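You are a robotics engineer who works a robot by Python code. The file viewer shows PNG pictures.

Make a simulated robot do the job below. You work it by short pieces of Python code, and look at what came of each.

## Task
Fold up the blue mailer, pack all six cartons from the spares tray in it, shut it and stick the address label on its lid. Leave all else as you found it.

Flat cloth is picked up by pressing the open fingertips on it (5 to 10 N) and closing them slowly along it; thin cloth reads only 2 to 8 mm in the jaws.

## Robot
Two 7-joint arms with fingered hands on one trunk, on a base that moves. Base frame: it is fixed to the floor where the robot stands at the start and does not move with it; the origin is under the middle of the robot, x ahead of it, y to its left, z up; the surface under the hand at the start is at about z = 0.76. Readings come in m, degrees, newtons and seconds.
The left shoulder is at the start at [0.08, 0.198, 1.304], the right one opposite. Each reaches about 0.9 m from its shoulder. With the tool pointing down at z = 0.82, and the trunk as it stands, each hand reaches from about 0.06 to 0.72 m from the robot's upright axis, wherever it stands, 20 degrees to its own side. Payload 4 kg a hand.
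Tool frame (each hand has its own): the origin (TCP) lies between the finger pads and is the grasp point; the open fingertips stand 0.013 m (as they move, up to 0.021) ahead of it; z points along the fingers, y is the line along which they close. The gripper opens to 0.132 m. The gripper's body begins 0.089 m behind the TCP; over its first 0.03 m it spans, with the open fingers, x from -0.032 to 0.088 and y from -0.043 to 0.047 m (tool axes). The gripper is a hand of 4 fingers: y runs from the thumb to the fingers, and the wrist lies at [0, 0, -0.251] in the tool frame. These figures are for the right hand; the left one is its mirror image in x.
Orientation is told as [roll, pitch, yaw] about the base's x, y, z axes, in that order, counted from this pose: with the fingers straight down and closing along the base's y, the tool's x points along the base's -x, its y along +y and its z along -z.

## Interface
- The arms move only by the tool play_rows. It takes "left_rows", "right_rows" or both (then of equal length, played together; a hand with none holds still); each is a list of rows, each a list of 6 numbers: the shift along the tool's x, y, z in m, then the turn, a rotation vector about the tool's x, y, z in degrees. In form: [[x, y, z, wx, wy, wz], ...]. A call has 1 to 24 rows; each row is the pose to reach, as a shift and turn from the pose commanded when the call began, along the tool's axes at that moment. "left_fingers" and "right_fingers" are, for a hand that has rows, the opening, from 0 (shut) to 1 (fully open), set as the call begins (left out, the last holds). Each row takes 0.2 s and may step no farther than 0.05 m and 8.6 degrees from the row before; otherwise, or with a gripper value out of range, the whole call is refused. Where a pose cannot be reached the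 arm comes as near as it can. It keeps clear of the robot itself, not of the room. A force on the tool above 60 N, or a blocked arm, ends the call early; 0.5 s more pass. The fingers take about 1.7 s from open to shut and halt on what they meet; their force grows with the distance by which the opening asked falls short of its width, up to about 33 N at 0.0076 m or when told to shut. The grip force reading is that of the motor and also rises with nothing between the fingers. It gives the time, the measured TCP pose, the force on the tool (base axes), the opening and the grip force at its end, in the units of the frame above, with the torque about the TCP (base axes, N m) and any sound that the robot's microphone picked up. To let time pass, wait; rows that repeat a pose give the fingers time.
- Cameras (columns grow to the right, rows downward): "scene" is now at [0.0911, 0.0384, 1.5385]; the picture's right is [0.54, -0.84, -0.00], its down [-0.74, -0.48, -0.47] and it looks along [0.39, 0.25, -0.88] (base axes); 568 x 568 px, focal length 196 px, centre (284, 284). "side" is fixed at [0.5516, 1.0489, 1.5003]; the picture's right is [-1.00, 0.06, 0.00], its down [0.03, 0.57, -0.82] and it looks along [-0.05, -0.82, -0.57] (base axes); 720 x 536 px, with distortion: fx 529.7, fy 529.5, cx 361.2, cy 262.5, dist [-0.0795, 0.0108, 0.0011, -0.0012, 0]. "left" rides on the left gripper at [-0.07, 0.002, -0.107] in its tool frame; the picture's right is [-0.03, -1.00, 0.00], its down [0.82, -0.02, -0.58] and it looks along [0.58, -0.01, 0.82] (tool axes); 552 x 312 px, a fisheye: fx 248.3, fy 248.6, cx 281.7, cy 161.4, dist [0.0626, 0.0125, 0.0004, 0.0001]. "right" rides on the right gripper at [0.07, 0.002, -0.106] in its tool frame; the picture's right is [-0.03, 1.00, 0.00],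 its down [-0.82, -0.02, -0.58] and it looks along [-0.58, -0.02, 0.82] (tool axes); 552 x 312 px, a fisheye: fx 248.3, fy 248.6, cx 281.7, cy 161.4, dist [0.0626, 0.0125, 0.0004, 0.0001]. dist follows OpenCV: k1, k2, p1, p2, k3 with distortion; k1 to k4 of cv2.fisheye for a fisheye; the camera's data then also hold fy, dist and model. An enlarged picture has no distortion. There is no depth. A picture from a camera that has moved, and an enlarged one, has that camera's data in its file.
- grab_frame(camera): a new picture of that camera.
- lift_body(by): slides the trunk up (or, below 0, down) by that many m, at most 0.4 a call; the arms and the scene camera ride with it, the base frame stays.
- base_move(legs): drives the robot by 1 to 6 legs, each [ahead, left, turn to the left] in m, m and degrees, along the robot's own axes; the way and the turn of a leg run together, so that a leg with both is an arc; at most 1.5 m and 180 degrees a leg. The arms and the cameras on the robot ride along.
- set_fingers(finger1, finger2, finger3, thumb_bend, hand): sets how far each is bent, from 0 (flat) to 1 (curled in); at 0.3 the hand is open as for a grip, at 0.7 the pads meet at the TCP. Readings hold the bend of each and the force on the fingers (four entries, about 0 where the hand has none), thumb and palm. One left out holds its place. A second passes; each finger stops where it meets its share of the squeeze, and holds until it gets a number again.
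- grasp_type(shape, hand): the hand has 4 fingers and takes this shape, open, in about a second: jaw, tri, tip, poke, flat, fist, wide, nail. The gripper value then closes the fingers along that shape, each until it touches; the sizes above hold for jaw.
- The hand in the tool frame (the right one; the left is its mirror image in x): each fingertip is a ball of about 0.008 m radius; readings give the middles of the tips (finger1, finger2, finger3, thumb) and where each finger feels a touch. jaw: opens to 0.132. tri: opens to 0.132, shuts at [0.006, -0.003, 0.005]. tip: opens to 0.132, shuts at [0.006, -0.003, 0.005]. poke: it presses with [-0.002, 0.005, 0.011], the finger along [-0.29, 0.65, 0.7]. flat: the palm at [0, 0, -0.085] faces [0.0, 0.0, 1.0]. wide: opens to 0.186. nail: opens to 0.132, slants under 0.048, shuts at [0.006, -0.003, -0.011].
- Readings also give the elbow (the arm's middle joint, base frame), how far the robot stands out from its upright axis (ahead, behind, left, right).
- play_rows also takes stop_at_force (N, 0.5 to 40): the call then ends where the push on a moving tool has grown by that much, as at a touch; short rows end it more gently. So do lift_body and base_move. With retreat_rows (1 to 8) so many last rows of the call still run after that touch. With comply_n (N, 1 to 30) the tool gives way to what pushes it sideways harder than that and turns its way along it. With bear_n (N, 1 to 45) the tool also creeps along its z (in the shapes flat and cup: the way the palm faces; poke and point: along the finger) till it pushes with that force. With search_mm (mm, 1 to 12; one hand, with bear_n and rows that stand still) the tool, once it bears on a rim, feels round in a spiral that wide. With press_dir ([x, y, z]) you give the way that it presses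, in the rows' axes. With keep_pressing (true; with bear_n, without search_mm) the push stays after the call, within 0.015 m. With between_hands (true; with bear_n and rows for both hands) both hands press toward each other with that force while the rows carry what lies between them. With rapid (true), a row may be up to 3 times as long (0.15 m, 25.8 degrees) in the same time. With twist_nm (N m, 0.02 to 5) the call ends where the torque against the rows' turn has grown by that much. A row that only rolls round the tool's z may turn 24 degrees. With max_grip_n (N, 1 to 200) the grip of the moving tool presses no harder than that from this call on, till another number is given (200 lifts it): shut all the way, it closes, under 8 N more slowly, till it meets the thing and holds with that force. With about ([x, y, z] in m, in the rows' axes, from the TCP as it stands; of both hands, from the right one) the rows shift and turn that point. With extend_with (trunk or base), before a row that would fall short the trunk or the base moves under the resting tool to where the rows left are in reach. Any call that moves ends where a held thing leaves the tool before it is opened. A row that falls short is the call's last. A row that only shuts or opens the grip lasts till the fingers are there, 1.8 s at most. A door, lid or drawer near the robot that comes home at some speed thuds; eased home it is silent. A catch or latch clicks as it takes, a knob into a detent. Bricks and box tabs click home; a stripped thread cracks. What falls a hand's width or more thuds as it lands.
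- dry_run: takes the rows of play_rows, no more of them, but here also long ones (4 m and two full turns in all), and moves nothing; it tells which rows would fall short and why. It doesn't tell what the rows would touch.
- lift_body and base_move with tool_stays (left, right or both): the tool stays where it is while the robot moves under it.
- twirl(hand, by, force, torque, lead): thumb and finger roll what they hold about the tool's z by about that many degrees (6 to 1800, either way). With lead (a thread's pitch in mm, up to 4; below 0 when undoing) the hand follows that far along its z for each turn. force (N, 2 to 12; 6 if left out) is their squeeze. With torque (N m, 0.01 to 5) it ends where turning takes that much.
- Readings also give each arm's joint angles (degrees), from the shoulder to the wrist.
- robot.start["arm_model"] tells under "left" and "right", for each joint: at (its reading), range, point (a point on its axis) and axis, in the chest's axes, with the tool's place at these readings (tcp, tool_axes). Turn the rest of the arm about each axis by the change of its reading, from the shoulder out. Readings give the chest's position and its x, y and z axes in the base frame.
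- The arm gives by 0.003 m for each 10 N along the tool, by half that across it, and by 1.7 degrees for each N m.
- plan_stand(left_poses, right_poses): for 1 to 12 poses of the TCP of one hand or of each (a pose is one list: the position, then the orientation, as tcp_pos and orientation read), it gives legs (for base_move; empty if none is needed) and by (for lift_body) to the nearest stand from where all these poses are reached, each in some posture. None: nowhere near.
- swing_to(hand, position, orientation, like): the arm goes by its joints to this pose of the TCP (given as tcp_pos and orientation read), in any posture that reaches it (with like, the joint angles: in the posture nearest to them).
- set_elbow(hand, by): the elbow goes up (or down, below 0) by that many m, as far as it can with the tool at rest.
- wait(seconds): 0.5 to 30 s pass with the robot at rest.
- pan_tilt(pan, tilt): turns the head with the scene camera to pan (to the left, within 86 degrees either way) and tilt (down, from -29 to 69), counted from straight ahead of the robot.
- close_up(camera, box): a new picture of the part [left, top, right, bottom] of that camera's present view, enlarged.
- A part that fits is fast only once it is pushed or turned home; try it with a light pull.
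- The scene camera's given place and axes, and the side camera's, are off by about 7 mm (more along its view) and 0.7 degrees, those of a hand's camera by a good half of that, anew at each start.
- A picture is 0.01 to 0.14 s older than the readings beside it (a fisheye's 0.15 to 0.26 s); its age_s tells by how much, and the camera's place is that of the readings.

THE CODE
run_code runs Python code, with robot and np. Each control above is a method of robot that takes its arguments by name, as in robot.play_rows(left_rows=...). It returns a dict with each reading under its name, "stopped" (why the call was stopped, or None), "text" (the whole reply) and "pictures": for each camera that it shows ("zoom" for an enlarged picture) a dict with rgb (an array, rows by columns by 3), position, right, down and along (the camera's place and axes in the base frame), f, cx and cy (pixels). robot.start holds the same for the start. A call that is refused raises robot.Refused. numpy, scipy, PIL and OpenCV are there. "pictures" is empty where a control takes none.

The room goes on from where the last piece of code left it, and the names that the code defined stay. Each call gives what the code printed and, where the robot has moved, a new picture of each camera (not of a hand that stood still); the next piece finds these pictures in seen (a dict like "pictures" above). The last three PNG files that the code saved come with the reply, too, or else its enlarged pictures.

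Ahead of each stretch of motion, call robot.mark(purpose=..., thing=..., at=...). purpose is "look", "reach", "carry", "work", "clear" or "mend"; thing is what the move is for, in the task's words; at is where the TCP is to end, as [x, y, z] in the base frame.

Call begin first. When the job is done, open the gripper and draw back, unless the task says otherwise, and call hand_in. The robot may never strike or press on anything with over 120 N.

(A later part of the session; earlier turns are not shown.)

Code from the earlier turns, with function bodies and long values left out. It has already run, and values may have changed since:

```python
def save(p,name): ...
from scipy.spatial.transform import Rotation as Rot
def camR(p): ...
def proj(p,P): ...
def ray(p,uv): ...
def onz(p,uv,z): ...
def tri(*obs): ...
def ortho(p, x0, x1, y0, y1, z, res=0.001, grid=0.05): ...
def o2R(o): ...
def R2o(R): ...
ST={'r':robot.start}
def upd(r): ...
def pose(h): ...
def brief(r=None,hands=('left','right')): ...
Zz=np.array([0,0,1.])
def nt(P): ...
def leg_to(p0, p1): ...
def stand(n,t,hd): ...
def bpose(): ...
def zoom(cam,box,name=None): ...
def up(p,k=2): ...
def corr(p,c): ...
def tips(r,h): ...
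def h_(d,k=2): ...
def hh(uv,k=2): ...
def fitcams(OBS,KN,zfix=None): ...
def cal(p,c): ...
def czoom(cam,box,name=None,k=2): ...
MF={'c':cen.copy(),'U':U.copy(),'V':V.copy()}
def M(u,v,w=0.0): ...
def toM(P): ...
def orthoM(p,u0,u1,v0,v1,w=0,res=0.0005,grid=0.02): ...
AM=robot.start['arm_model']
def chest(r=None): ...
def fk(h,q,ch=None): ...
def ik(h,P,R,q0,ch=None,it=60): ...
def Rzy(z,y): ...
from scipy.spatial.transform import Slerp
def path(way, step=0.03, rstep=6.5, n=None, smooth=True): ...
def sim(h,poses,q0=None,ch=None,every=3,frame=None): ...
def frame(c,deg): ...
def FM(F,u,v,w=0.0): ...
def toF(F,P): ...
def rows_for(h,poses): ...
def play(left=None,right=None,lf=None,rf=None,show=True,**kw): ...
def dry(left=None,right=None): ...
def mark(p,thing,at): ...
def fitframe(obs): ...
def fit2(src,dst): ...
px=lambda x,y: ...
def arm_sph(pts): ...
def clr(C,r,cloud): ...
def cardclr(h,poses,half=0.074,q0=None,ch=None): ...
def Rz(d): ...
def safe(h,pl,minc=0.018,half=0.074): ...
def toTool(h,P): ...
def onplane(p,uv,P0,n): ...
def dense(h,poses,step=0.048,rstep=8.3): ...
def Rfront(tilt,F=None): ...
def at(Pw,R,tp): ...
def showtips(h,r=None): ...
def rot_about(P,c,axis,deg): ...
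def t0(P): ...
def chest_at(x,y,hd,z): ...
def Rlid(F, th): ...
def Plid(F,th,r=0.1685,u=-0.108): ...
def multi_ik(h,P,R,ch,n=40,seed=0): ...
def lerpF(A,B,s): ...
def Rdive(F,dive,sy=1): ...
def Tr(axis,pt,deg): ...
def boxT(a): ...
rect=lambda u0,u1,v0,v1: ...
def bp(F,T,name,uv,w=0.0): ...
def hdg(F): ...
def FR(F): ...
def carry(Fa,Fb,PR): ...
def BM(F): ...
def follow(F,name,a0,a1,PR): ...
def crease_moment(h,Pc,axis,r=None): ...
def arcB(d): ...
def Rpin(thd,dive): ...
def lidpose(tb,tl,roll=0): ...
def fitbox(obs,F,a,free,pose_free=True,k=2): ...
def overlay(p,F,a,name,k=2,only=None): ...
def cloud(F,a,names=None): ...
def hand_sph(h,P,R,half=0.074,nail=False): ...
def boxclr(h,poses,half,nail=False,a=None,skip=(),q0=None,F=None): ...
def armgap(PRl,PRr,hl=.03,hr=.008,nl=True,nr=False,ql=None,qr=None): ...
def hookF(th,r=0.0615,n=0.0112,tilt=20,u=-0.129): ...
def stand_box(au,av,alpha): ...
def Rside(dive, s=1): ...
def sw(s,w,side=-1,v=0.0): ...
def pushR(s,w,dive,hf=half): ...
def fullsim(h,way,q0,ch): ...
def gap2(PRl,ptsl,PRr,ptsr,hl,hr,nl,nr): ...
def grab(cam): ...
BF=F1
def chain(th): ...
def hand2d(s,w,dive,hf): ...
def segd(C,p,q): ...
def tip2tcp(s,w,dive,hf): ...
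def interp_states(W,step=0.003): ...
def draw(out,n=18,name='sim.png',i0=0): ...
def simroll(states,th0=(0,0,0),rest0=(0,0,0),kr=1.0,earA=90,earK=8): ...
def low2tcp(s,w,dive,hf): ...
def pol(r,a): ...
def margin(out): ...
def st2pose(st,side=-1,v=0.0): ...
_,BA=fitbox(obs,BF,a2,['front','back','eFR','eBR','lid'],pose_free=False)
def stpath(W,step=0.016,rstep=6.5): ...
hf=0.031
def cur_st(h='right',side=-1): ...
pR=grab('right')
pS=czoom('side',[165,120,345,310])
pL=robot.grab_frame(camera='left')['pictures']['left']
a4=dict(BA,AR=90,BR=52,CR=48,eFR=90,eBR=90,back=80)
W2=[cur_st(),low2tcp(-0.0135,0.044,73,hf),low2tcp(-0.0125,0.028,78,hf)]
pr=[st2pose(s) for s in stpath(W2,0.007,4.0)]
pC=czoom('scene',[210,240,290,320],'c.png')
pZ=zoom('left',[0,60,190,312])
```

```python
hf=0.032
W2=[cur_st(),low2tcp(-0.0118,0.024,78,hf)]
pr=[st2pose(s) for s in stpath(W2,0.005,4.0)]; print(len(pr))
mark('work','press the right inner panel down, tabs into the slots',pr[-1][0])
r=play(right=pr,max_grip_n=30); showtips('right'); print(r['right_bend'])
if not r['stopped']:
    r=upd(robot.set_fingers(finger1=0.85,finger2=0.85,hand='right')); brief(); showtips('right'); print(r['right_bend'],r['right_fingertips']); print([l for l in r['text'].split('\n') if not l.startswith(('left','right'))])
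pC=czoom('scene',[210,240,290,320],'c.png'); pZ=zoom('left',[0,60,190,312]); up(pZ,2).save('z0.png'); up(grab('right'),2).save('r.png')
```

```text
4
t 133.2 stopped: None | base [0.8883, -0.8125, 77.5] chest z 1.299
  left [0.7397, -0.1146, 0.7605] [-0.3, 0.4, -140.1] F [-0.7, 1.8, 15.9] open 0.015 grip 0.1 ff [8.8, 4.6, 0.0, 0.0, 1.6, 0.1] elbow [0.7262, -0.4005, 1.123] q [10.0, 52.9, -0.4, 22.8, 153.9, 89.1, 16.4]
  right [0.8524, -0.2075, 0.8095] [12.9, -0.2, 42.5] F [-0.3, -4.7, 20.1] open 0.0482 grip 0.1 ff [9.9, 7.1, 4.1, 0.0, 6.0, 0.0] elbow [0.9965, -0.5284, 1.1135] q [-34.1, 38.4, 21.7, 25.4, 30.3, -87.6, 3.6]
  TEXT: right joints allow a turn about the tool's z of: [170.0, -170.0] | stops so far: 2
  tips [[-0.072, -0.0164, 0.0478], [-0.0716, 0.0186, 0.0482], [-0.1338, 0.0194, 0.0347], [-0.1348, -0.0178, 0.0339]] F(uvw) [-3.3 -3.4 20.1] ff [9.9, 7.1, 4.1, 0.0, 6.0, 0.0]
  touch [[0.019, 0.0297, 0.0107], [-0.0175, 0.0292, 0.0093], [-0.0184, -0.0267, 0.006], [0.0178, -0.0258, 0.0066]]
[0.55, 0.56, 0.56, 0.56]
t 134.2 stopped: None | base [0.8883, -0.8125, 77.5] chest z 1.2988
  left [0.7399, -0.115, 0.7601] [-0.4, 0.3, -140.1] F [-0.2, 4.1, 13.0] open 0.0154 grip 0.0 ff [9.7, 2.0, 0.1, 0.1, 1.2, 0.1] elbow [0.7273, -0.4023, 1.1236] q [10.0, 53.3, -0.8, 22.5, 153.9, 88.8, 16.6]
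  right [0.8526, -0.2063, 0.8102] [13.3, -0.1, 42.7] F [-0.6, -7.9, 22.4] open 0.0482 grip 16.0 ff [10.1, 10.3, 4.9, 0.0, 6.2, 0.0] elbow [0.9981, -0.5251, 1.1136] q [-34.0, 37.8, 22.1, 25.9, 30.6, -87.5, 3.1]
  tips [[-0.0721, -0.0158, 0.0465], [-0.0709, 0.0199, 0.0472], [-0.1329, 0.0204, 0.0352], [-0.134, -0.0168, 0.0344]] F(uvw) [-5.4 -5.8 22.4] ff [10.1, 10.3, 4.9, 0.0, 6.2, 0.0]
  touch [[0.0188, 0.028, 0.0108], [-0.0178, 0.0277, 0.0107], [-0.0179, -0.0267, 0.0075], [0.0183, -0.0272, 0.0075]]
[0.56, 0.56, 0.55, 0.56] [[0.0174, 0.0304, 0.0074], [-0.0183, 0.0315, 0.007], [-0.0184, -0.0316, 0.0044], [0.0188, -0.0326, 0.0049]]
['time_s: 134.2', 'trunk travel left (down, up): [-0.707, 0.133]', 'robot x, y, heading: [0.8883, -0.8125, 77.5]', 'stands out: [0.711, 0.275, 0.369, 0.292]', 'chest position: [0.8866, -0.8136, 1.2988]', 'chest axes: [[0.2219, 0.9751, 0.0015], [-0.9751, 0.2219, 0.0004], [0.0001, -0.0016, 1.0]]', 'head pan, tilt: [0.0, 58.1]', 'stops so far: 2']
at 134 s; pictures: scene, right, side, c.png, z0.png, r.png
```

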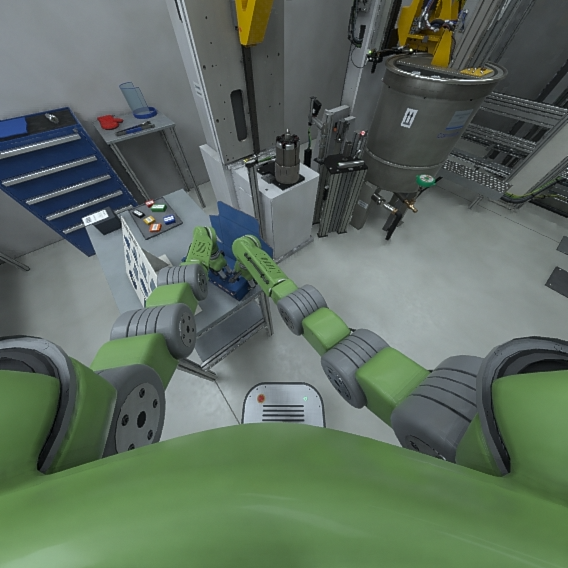

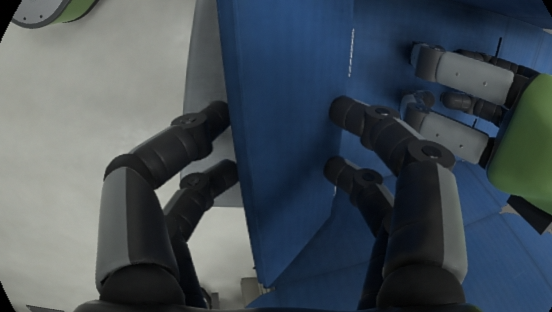

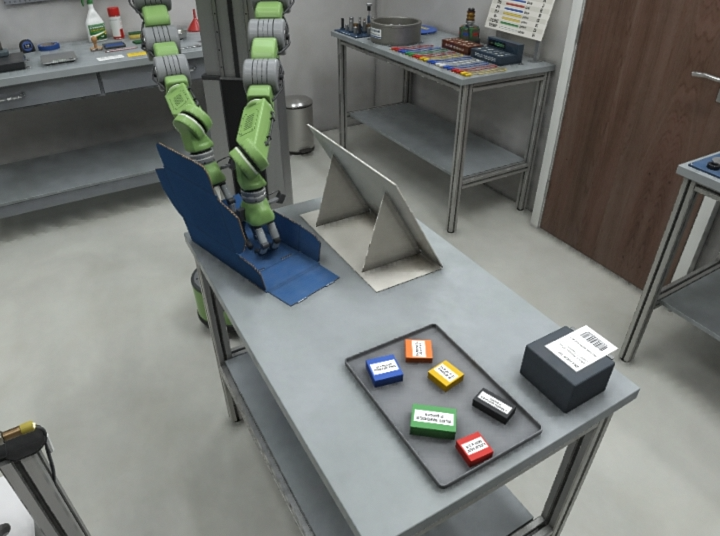

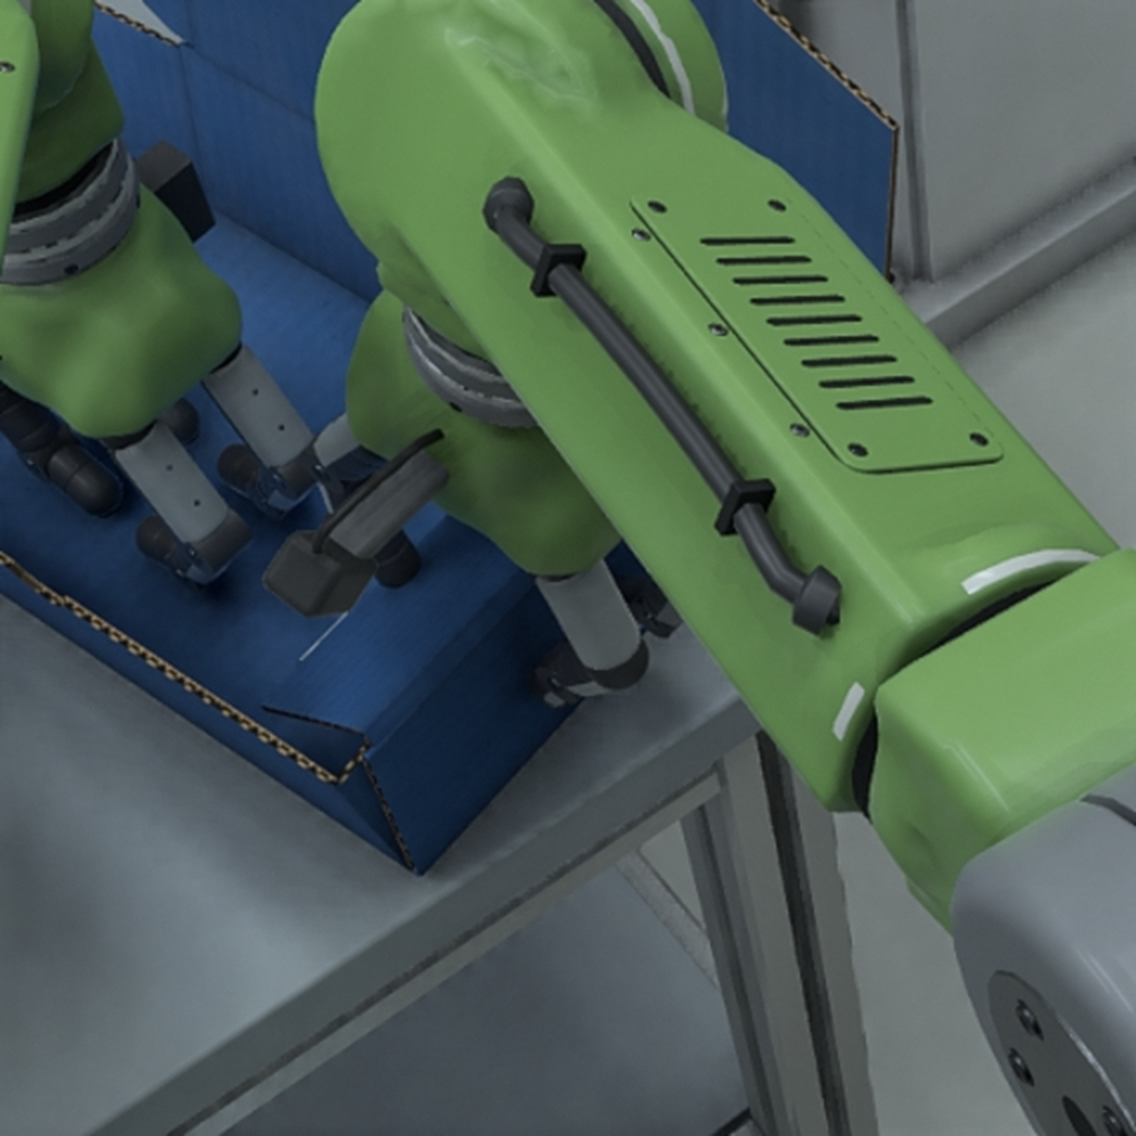

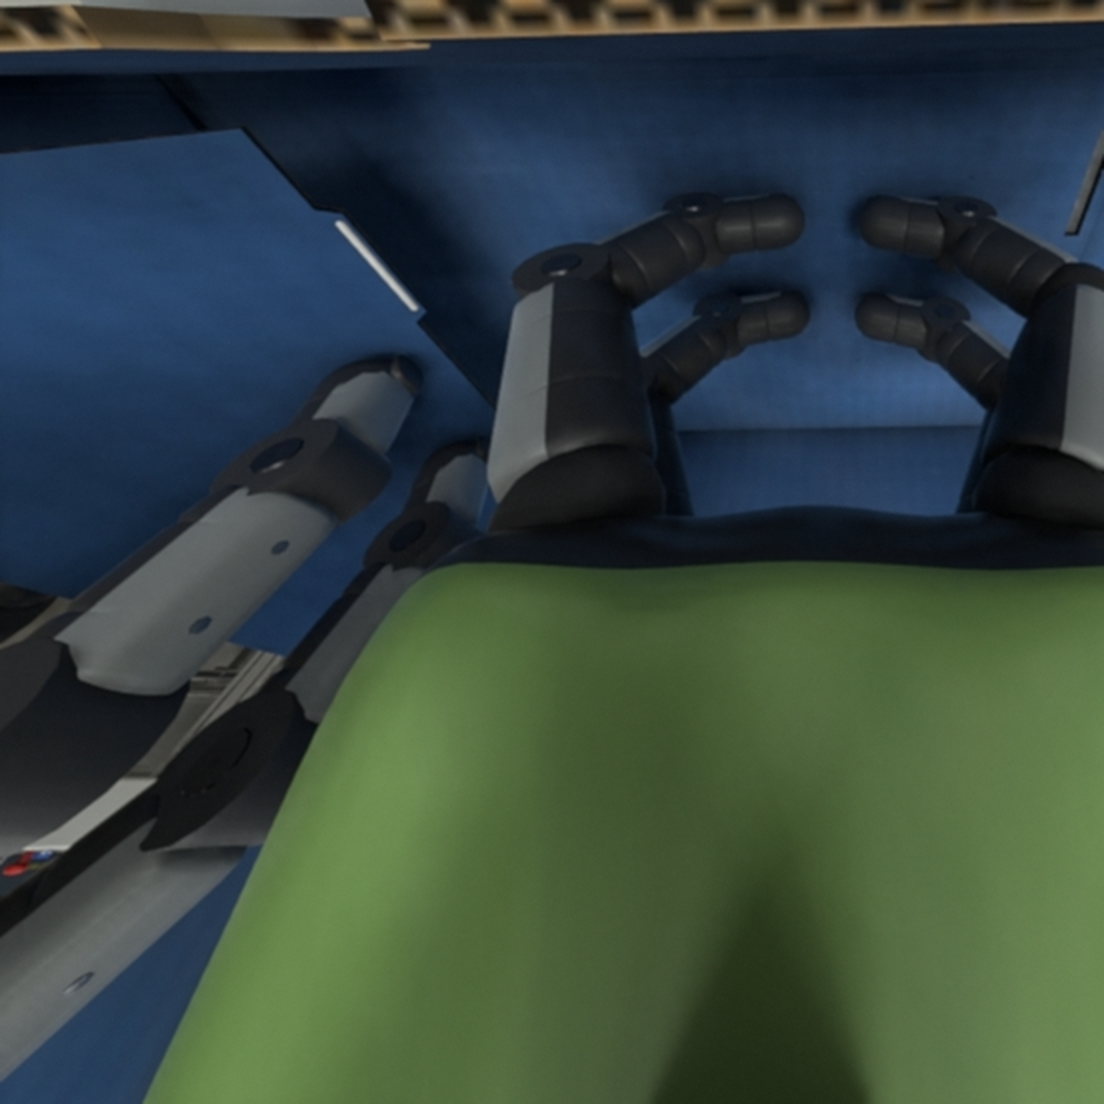

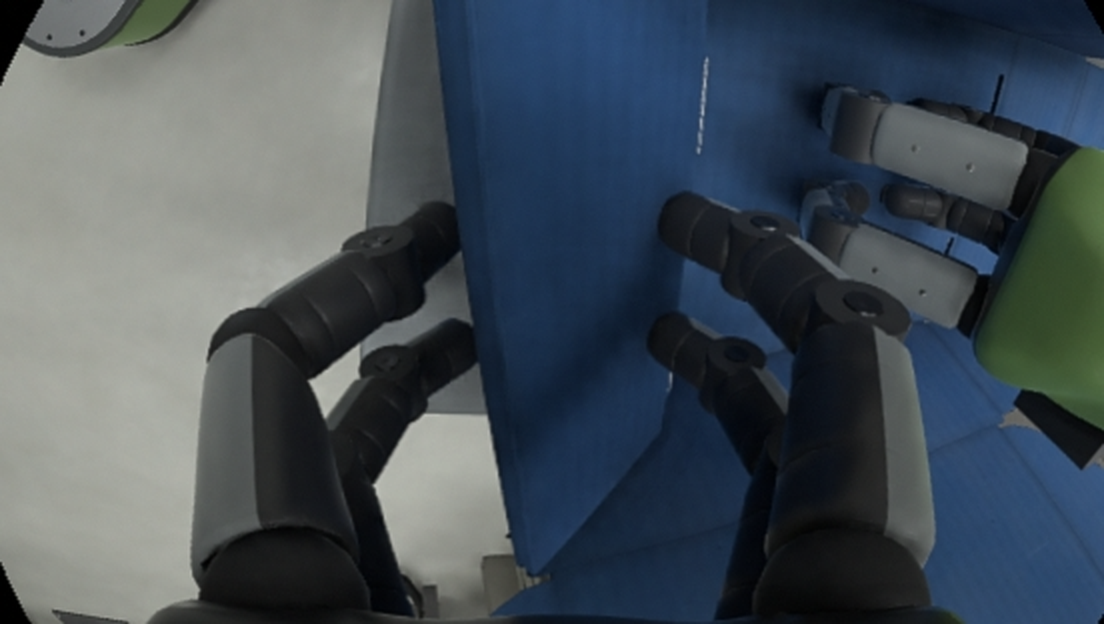

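```python
pC2=czoom('scene',[222,282,246,306],'c.png')
pZ=czoom('right',[200,200,340,312],'r.png')
pS2=czoom('side',[195,160,275,225],'s.png')
```

```text
at 134 s; pictures: c.png, r.png, s.png
```

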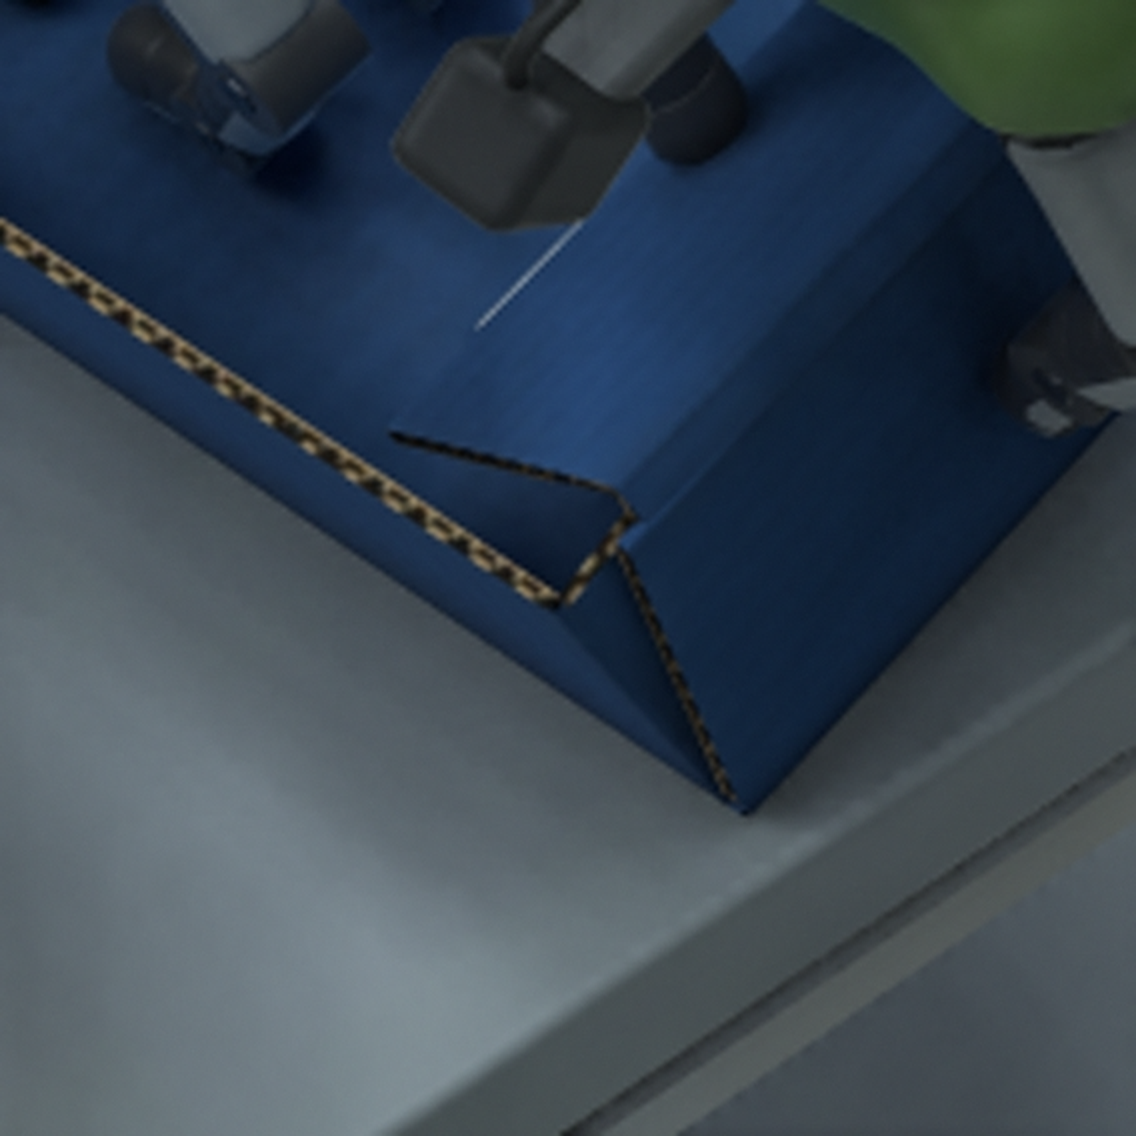

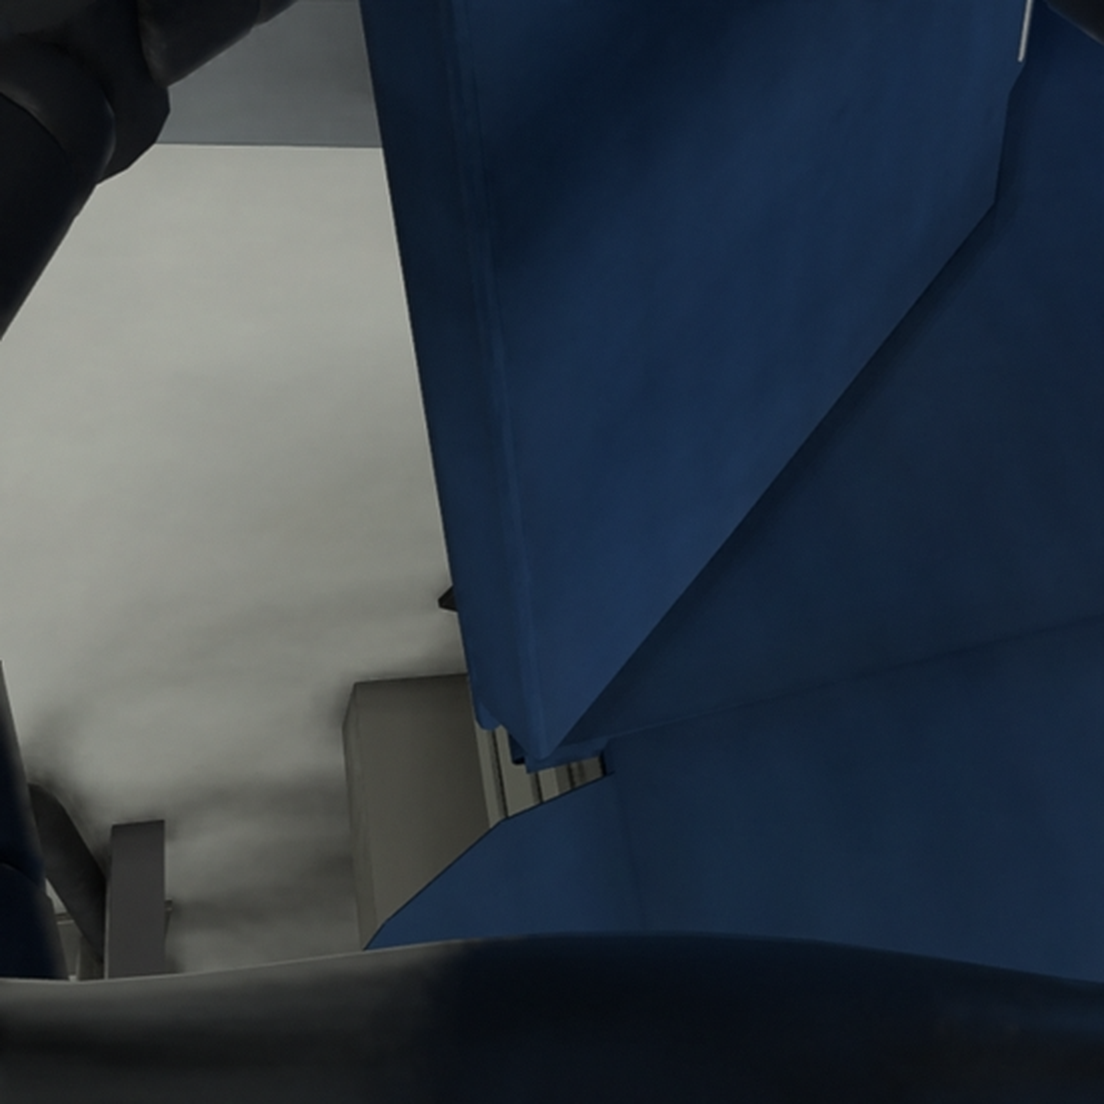

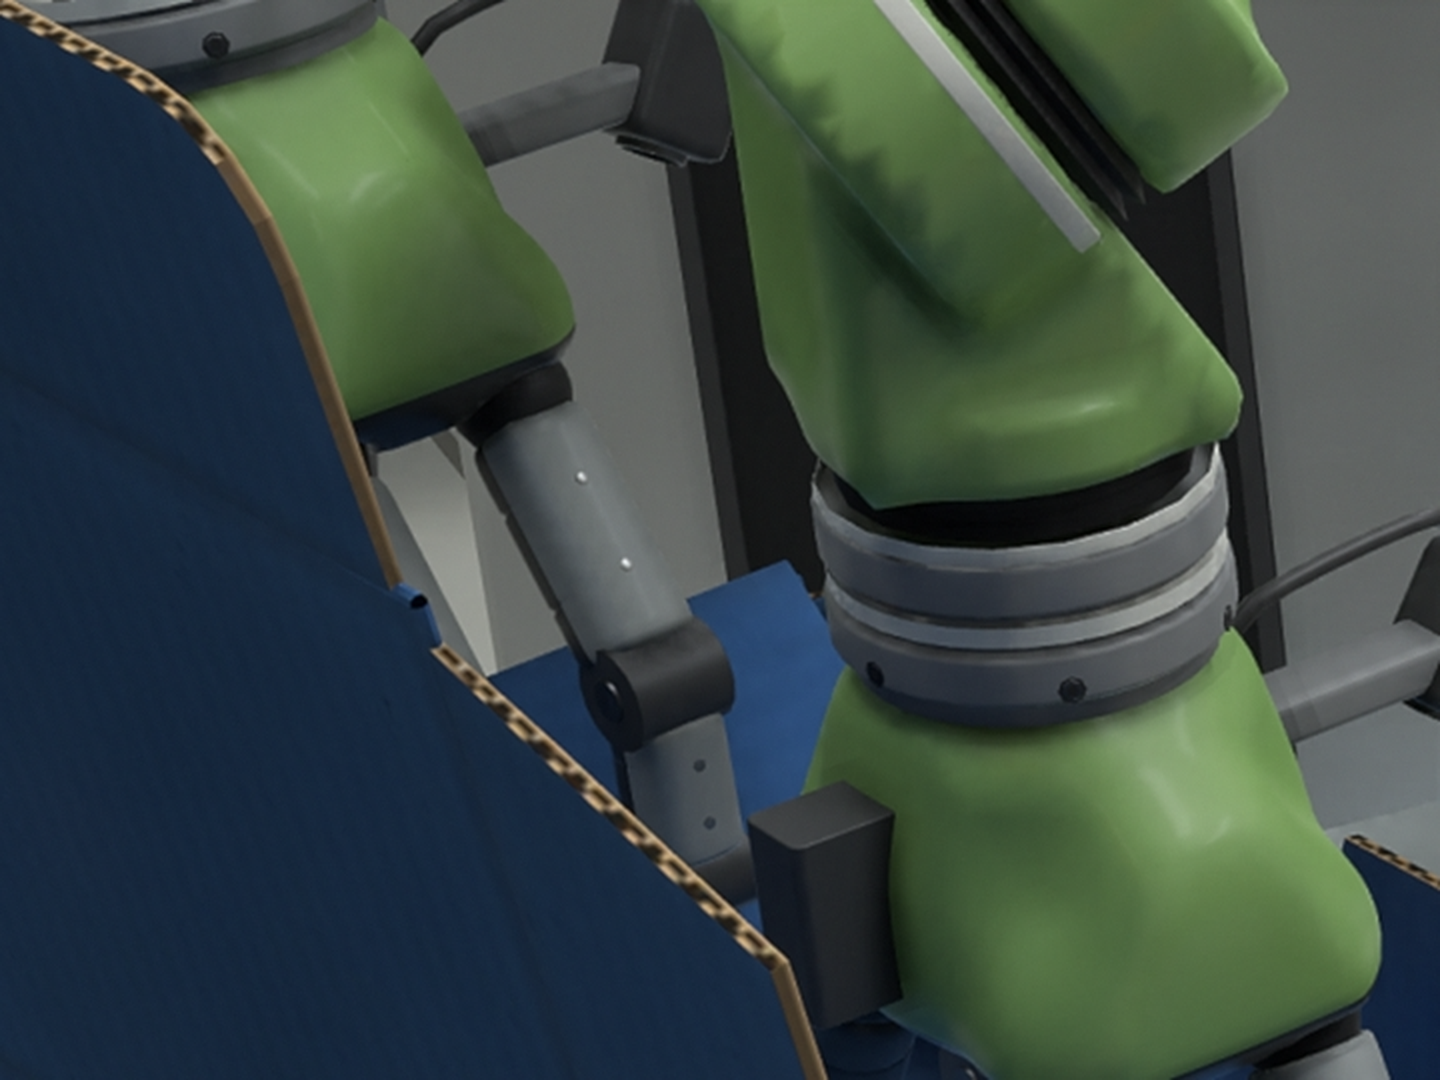

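```python
BA=dict(BA,back=80,lid=0.5,eFR=90,eBR=90,AR=90,BR=42,CR=88)
pS=czoom('side',[165,120,345,310]); overlay(pS,BF,BA,'s.png')
print(AM['left']['range'])
qR=ST['r']['right_joint angles']; ptsR=fk('right',qR)[2]
def Rlid(tilt,az,sy=1):
    # fingers tilt toward heading az (deg from +V toward +U); y as near +V as it can be
    d=np.cos(np.radians(az))*MF['V']+np.sin(np.radians(az))*MF['U']; a=np.radians(tilt)
    return Rzy(np.sin(a)*d-np.cos(a)*Zz,sy*MF['V'])
for u in(0.03,-0.01):
  for tilt in(15,25,35):
    for az in(0,40):
      for sy in(1,-1):
        R=Rlid(tilt,az,sy); way=[pose('left'),(M(0.04,-0.01,0.13),pose('left')[1]),(M(u,0.06,0.32),R),(M(u,0.125,0.33),R),(M(u,0.125,0.265),R),(M(u,0.05,0.268),R)]
        res=fullsim('left',way,ST['r']['left_joint angles'],None)
        print(u,tilt,az,sy,[round(x[2],3) for x in res],np.round(res[3][0]).astype(int),[round(gap2(w_,x[1],pose('right'),ptsR,0.03,0.032,True,False),3) for w_,x in zip(way[1:],res)])
```

```text
[[-107.0, 107.0], [-66.0, 124.0], [-26.0, 95.0], [2.0, 147.0], [-164.0, 164.0], [-164.0, 164.0], [-172.0, 172.0]]
0.03 15 0 1 [np.float64(0.0), np.float64(0.0), np.float64(0.0), np.float64(0.0), np.float64(0.0)] [  4  70   2  33 152 114 105] [np.float64(0.053), np.float64(0.109), np.float64(0.127), np.float64(0.097), np.float64(0.072)]
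0.03 15 0 -1 [np.float64(0.0), np.float64(0.0), np.float64(0.0), np.float64(0.0), np.float64(0.0)] [  4  68  15  18 155 108 -73] [np.float64(0.053), np.float64(0.112), np.float64(0.127), np.float64(0.113), np.float64(0.099)]
0.03 15 40 1 [np.float64(0.0), np.float64(0.0), np.float64(0.0), np.float64(0.0), np.float64(0.0)] [  0  63   8  38 140 116 105] [np.float64(0.053), np.float64(0.089), np.float64(0.114), np.float64(0.074), np.float64(0.051)]
0.03 15 40 -1 [np.float64(0.0), np.float64(0.0), np.float64(0.0), np.float64(0.0), np.float64(0.0)] [  0  59  25  19 144 108 -71] [np.float64(0.053), np.float64(0.11), np.float64(0.123), np.float64(0.092), np.float64(0.083)]
0.03 25 0 1 [np.float64(0.0), np.float64(0.0), np.float64(0.0), np.float64(0.0), np.float64(0.0)] [  7  54  14  44 159 114 105] [np.float64(0.053), np.float64(0.101), np.float64(0.118), np.float64(0.084), np.float64(0.067)]
0.03 25 0 -1 [np.float64(0.0), np.float64(0.0), np.float64(0.0), np.float64(0.0), np.float64(0.0)] [  7  50  30  27 162 107 -73] [np.float64(0.053), np.float64(0.111), np.float64(0.122), np.float64(0.1), np.float64(0.095)]
0.03 25 40 1 [np.float64(0.0), np.float64(0.0), np.float64(0.0), np.float64(0.0), np.float64(0.0)] [  0  47  20  51 141 112 105] [np.float64(0.053), np.float64(0.068), np.float64(0.085), np.float64(0.053), np.float64(0.032)]
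0.03 25 40 -1 [np.float64(0.0), np.float64(0.0), np.float64(0.0), np.float64(0.0), np.float64(0.0)] [  0  41  40  30 145 104 -71] [np.float64(0.053), np.float64(0.096), np.float64(0.106), np.float64(0.069), np.float64(0.068)]
0.03 35 0 1 [np.float64(0.0), np.float64(0.0), np.float64(0.0), np.float64(0.011), np.float64(0.005)] [  9  56  -8  73 164 114 106] [np.float64(0.053), np.float64(0.094), np.float64(0.109), np.float64(0.072), np.float64(0.062)]
0.03 35 0 -1 [np.float64(0.0), np.float64(0.0), np.float64(0.0), np.float64(0.01), np.float64(0.005)] [  9  55  -8  72 164 114 -74] [np.float64(0.053), np.float64(0.11), np.float64(0.109), np.float64(0.081), np.float64(0.092)]
0.03 35 40 1 [np.float64(0.0), np.float64(0.0), np.float64(0.0), np.float64(0.0), np.float64(0.0)] [  0  35  25  60 144 104 107] [np.float64(0.053), np.float64(0.047), np.float64(0.071), np.float64(0.041), np.float64(0.015)]
0.03 35 40 -1 [np.float64(0.0), np.float64(0.0), np.float64(0.0), np.float64(0.0), np.float64(0.0)] [  0  28  46  42 148  96 -70] [np.float64(0.053), np.float64(0.08), np.float64(0.089), np.float64(0.053), np.float64(0.054)]
-0.01 15 0 1 [np.float64(0.0), np.float64(0.0), np.float64(0.0), np.float64(0.0), np.float64(0.0)] [  1  58  11  43 145 125 103] [np.float64(0.053), np.float64(0.073), np.float64(0.092), np.float64(0.071), np.float64(0.042)]
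-0.01 15 0 -1 [np.float64(0.0), np.float64(0.0), np.float64(0.0), np.float64(0.0), np.float64(0.0)] [  1  54  31  22 150 115 -73] [np.float64(0.053), np.float64(0.073), np.float64(0.092), np.float64(0.079), np.float64(0.064)]
-0.01 15 40 1 [np.float64(0.0), np.float64(0.0), np.float64(0.0), np.float64(0.0), np.float64(0.0)] [ -3  54  15  46 134 124 103] [np.float64(0.053), np.float64(0.068), np.float64(0.089), np.float64(0.055), np.float64(0.023)]
-0.01 15 40 -1 [np.float64(0.0), np.float64(0.0), np.float64(0.0), np.float64(0.0), np.float64(0.0)] [ -3  49  37  22 140 114 -71] [np.float64(0.053), np.float64(0.072), np.float64(0.089), np.float64(0.074), np.float64(0.049)]
-0.01 25 0 1 [np.float64(0.0), np.float64(0.0), np.float64(0.0), np.float64(0.0), np.float64(0.0)] [  4  46  19  52 154 120 105] [np.float64(0.053), np.float64(0.071), np.float64(0.086), np.float64(0.057), np.float64(0.036)]
-0.01 25 0 -1 [np.float64(0.0), np.float64(0.0), np.float64(0.0), np.float64(0.0), np.float64(0.0)] [  4  40  39  32 159 112 -72] [np.float64(0.053), np.float64(0.071), np.float64(0.086), np.float64(0.078), np.float64(0.059)]
-0.01 25 40 1 [np.float64(0.0), np.float64(0.0), np.float64(0.0), np.float64(0.0), np.float64(0.0)] [ -3  40  24  56 137 118 105] [np.float64(0.053), np.float64(0.047), np.float64(0.072), np.float64(0.039), np.float64(0.001)]
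-0.01 25 40 -1 [np.float64(0.0), np.float64(0.0), np.float64(0.0), np.float64(0.0), np.float64(0.0)] [ -3  33  47  34 142 108 -70] [np.float64(0.053), np.float64(0.068), np.float64(0.082), np.float64(0.059), np.float64(0.032)]
-0.01 35 0 1 [np.float64(0.0), np.float64(0.0), np.float64(0.0), np.float64(0.0), np.float64(0.0)] [  6  42  10  69 164 115 108] [np.float64(0.053), np.float64(0.069), np.float64(0.082), np.float64(0.042), np.float64(0.03)]
-0.01 35 0 -1 [np.float64(0.0), np.float64(0.0), np.float64(0.0), np.float64(0.0), np.float64(0.0)] [  6  42  10  69 164 115 -72] [np.float64(0.053), np.float64(0.07), np.float64(0.082), np.float64(0.068), np.float64(0.055)]
-0.01 35 40 1 [np.float64(0.0), np.float64(0.0), np.float64(0.0), np.float64(0.0), np.float64(0.0)] [ -4  30  28  66 140 108 107] [np.float64(0.053), np.float64(0.024), np.float64(0.056), np.float64(0.017), np.float64(-0.019)]
-0.01 35 40 -1 [np.float64(0.0), np.float64(0.0), np.float64(0.0), np.float64(0.0), np.float64(0.0)] [ -4  21  51  45 144 100 -68] [np.float64(0.053), np.float64(0.051), np.float64(0.079), np.float64(0.044), np.float64(0.018)]
at 134 s; pictures: s.png
```

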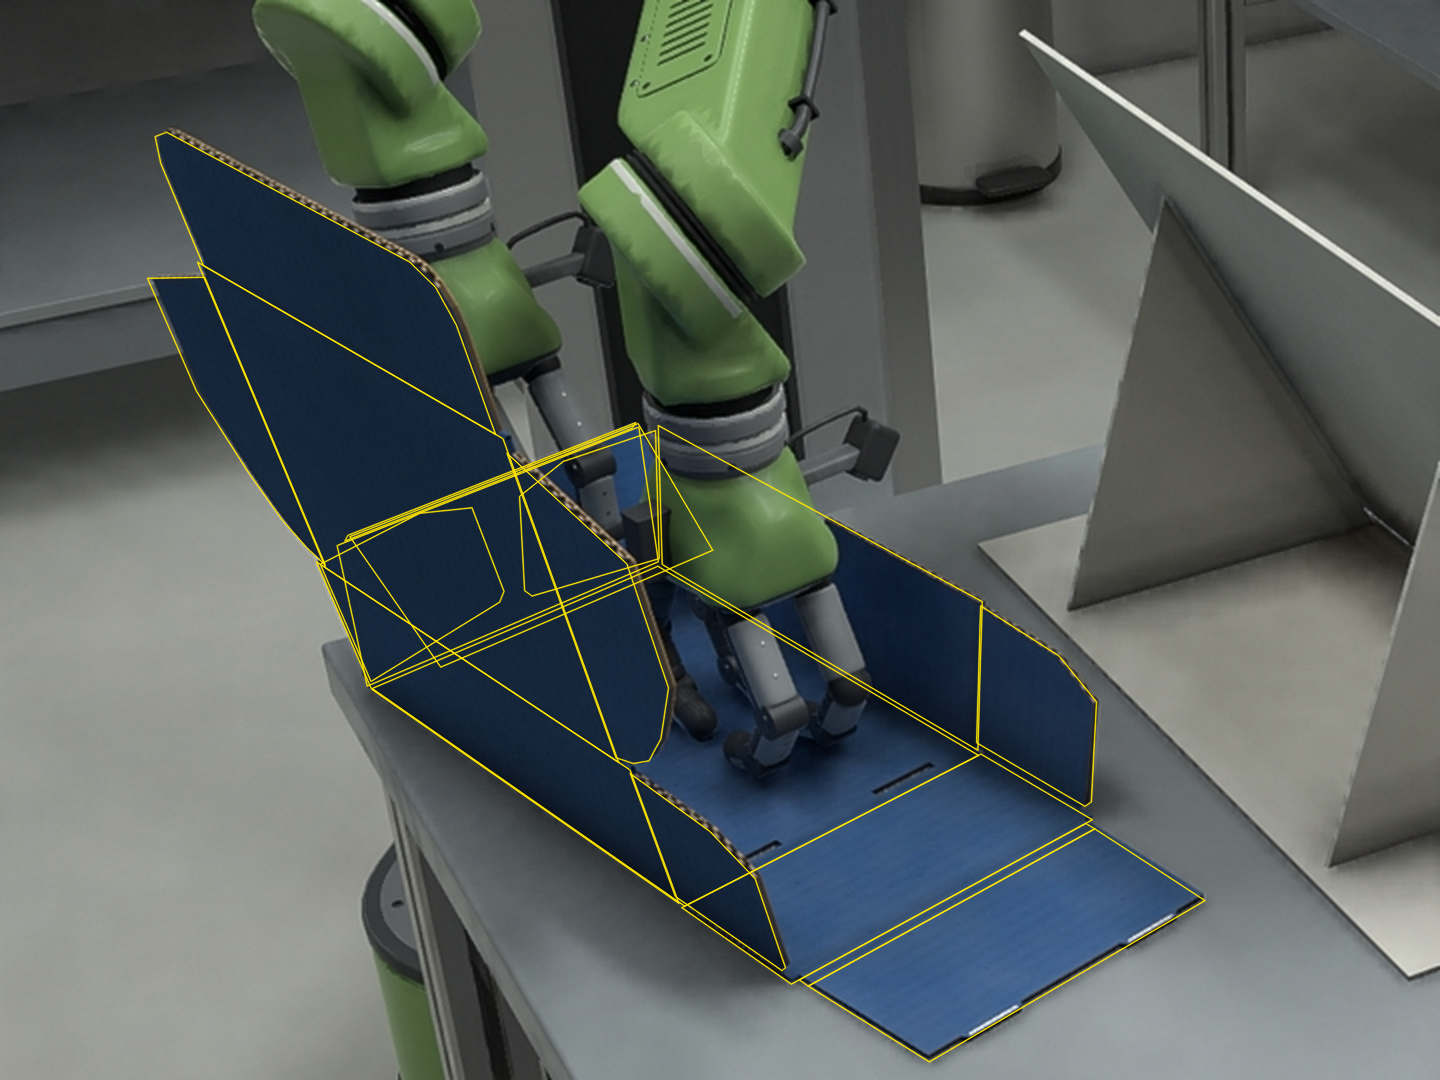

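```python
RL=Rlid(22,10,-1); R0=pose('left')[1]; sl=Slerp([0,1],Rot.from_matrix([R0,RL]))
way=[pose('left'),(M(0.042,-0.02,0.06),R0),(M(0.042,-0.005,0.17),sl(0.25).as_matrix()),(M(0.035,0.04,0.305),sl(0.75).as_matrix()),(M(0.03,0.10,0.335),RL),(M(0.03,0.122,0.305),RL),(M(0.03,0.122,0.268),RL)]
pl=path(way,step=0.035,rstep=7.5); print(len(pl))
o=boxclr('left',pl,0.033,nail=True)
print([round(gap2(w_,x[2],pose('right'),ptsR,0.033,0.032,True,False),3) for w_,x in zip(pl,o)])
ok=safe('left',pl,half=0.04)
```

```text
34
base0 front0 front-3 front-4 front-4 front-2 front-1 front-3 front-4 front-3 front-2 front0 front3 front8 front13 front19 front27 front34 front41 front42 front60 lid78 lid74 lid70 tuck66 tuck62 tuck57 tuck54 tuck54 tuck50 tuck48 tuck45 tuck19 tuck9 | q [  5  56   9  50 151 117 -77] err 0.000
[np.float64(0.036), np.float64(0.042), np.float64(0.049), np.float64(0.052), np.float64(0.048), np.float64(0.046), np.float64(0.045), np.float64(0.045), np.float64(0.046), np.float64(0.049), np.float64(0.053), np.float64(0.056), np.float64(0.05), np.float64(0.043), np.float64(0.036), np.float64(0.03), np.float64(0.027), np.float64(0.026), np.float64(0.028), np.float64(0.031), np.float64(0.045), np.float64(0.055), np.float64(0.068), np.float64(0.081), np.float64(0.081), np.float64(0.082), np.float64(0.086), np.float64(0.091), np.float64(0.098), np.float64(0.104), np.float64(0.111), np.float64(0.111), np.float64(0.094), np.float64(0.079)]
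card clearance 0.119 every row is in reach
at 134 s; pictures: scene, side
```

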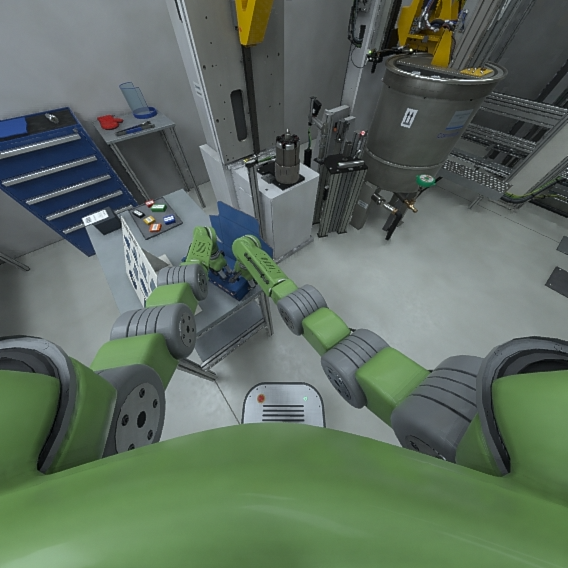

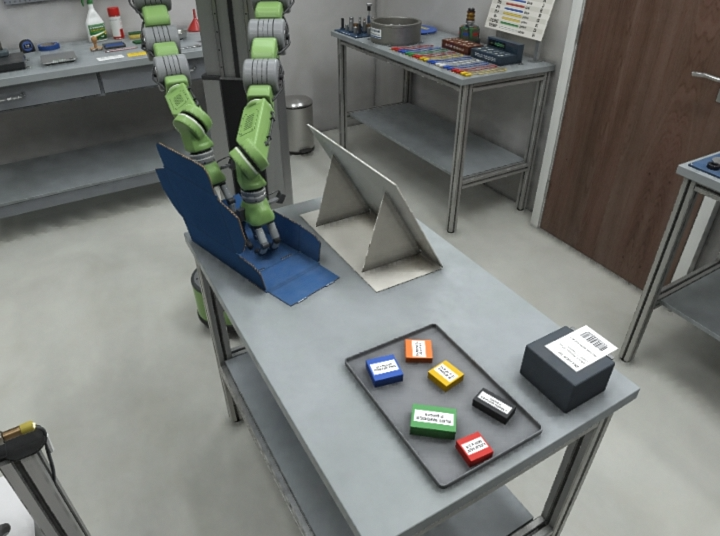

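```python
import types
def used(code):
    s=set(code.co_names)
    for c in code.co_consts:
        if isinstance(c,types.CodeType): s|=used(c)
    return s
G=globals(); U_={}
for n,f in list(G.items()):
    if isinstance(f,types.FunctionType) and f.__globals__ is G:
        for g in used(f.__code__):
            if g in G and not callable(G[g]) and not isinstance(G[g],types.ModuleType): U_.setdefault(g,[]).append(n)
print({k:v[:4] for k,v in U_.items()})
```

```text
{'T': ['proj', 'R2o', 'corr', 'tips'], 'full': ['ortho', 'draw'], 'R0': ['o2R', 'R2o'], 'ST': ['upd', 'pose', 'brief', 'bpose'], 'Nn': ['nt', 'stand'], 'Zz': ['nt', 'M', 'toM', 'orthoM'], 'Tt': ['nt', 'stand'], 'robot': ['zoom', 'play', 'dry', 'mark'], 'x': ['fitcams', 'fitframe', 'fit2', '_fb'], 'CC': ['cal', 'grab'], 'MF': ['M', 'toM', 'orthoM', 'Rfront'], 'AM': ['fk', 'ik', 'multi_ik'], 'sg': ['Rw'], 'F1': ['Rw'], 'M0': ['fit2', 't0'], 'CP': ['cardclr', 'safe'], 'HW': ['boxT', '_fb'], 'PAN': ['overlay', 'cloud'], 'HM': ['overlay', 'fitbox'], 'hb': ['arcB'], 'P': ['arcB'], 'BA': ['lidpose', 'boxclr'], 'BF': ['lidpose', 'boxclr'], 'G2': ['lidpose'], '_PC': ['cloud'], 'to': ['hookF'], 'hf': ['cur_st']}
at 134 s; pictures: none, as the robot has not moved
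```

```python
_RREF=np.diag([-1.,1.,-1.])
def o2R(o): return Rot.from_euler('xyz',o,degrees=True).as_matrix()@_RREF
def R2o(R): return Rot.from_matrix(R@_RREF.T).as_euler('xyz',degrees=True)
R0=_RREF.copy()
def mix(Ra,Rb,s): return Slerp([0,1],Rot.from_matrix([Ra,Rb]))(s).as_matrix()
Ra=pose('left')[1]; print(np.round(Ra-fk('left',ST['r']['left_joint angles'])[1],2))
RL=Rlid(22,10,-1)
way=[pose('left'),(M(0.042,-0.02,0.06),Ra),(M(0.045,-0.005,0.17),mix(Ra,RL,0.3)),(M(0.04,0.04,0.30),mix(Ra,RL,0.8)),(M(0.03,0.10,0.335),RL),(M(0.03,0.122,0.305),RL),(M(0.03,0.122,0.268),RL)]
pl=path(way,step=0.035,rstep=7.5); print(len(pl))
o=boxclr('left',pl,0.033,nail=True)
print([float(round(gap2(w_,x[2],pose('right'),ptsR,0.033,0.032,True,False),3)) for w_,x in zip(pl,o)])
ok=safe('left',pl,half=0.04)
```

```text
[[-0.  0. -0.]
 [ 0.  0. -0.]
 [-0.  0. -0.]]
16
base34 front42 front51 front71 lid76 lid72 lid68 tuck65 tuck60 tuck55 tuck52 tuck51 tuck47 tuck46 tuck20 tuck9 | q [  5  49  32  28 156 109 -74] err 0.000
[0.03, 0.031, 0.043, 0.05, 0.061, 0.073, 0.086, 0.088, 0.089, 0.093, 0.099, 0.105, 0.111, 0.118, 0.112, 0.094]
card clearance 0.115 every row is in reach
at 134 s; pictures: scene, side
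```

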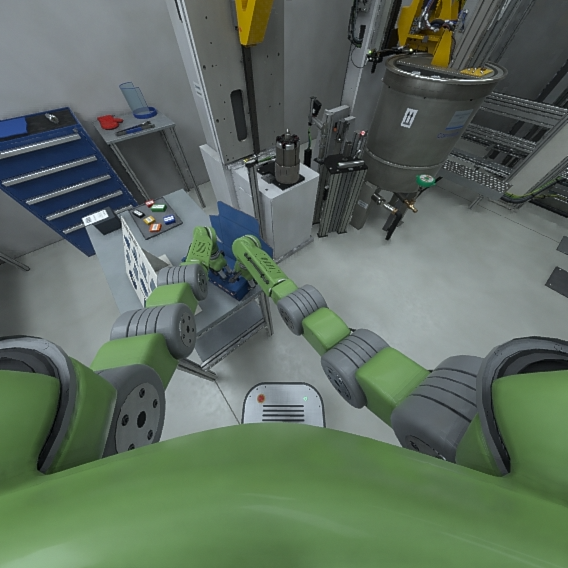

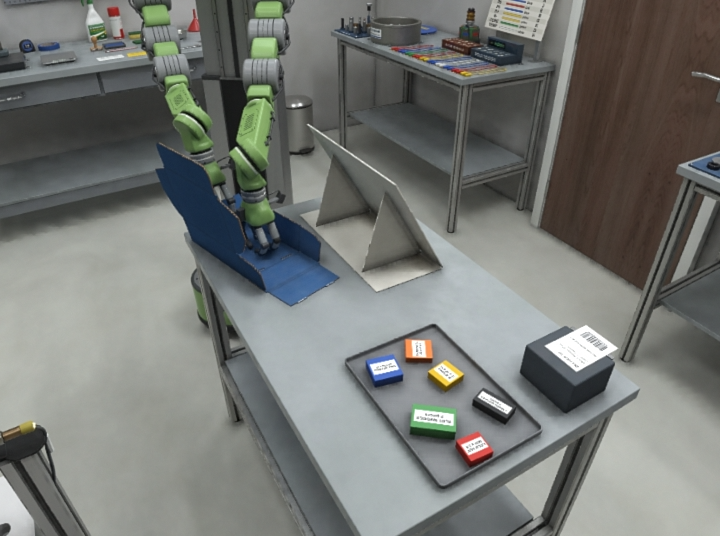

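```python
mark('mend','back wall of the mailer (draw it upright by the lid)',way[-1][0])
r=play(left=pl,lf=0.05/0.132); showtips('left'); showtips('right')
pS=czoom('side',[165,120,345,310]); overlay(pS,BF,BA,'s.png')
```

```text
t 138.5 stopped: None | base [0.8883, -0.8125, 77.5] chest z 1.2972
  left [0.8478, -0.0294, 1.0206] [-21.2, -3.6, 132.2] F [0.2, 0.2, 0.0] open 0.05 grip 0.0 ff [0.1, 0.0, 0.0, 0.0, 0.1, 0.1] elbow [0.7504, -0.4034, 1.1845] q [5.0, 45.9, 33.3, 31.1, 154.4, 111.5, -74.9]
  right [0.8541, -0.2057, 0.8026] [12.6, -0.1, 42.5] F [0.6, -0.1, 11.2] open 0.0423 grip 10.2 ff [6.2, 6.8, 3.2, 0.0, 3.9, 0.0] elbow [0.9981, -0.5251, 1.1136] q [-34.1, 38.2, 21.4, 25.4, 30.1, -87.1, 3.3]
  TEXT: left joints allow a turn about the tool's z of: [100.0, -250.0] | stops so far: 2
  tips [[0.0481, 0.083, 0.2563], [0.0134, 0.0835, 0.2522], [0.0114, 0.145, 0.2765], [0.0473, 0.1454, 0.2791]] F(uvw) [0.  0.3 0. ] ff [0.1, 0.0, 0.0, 0.0, 0.1, 0.1]
  tips [[-0.0741, -0.0145, 0.0358], [-0.0743, 0.0208, 0.0363], [-0.1318, 0.0218, 0.0276], [-0.1303, -0.015, 0.0276]] F(uvw) [-0.5  0.4 11.2] ff [6.2, 6.8, 3.2, 0.0, 3.9, 0.0]
  touch [[0.0185, 0.0229, 0.0113], [-0.0177, 0.0224, 0.011], [-0.0184, -0.0232, 0.0059], [0.0181, -0.0222, 0.0059]]
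at 139 s; pictures: scene, right, left, side, s.png
```

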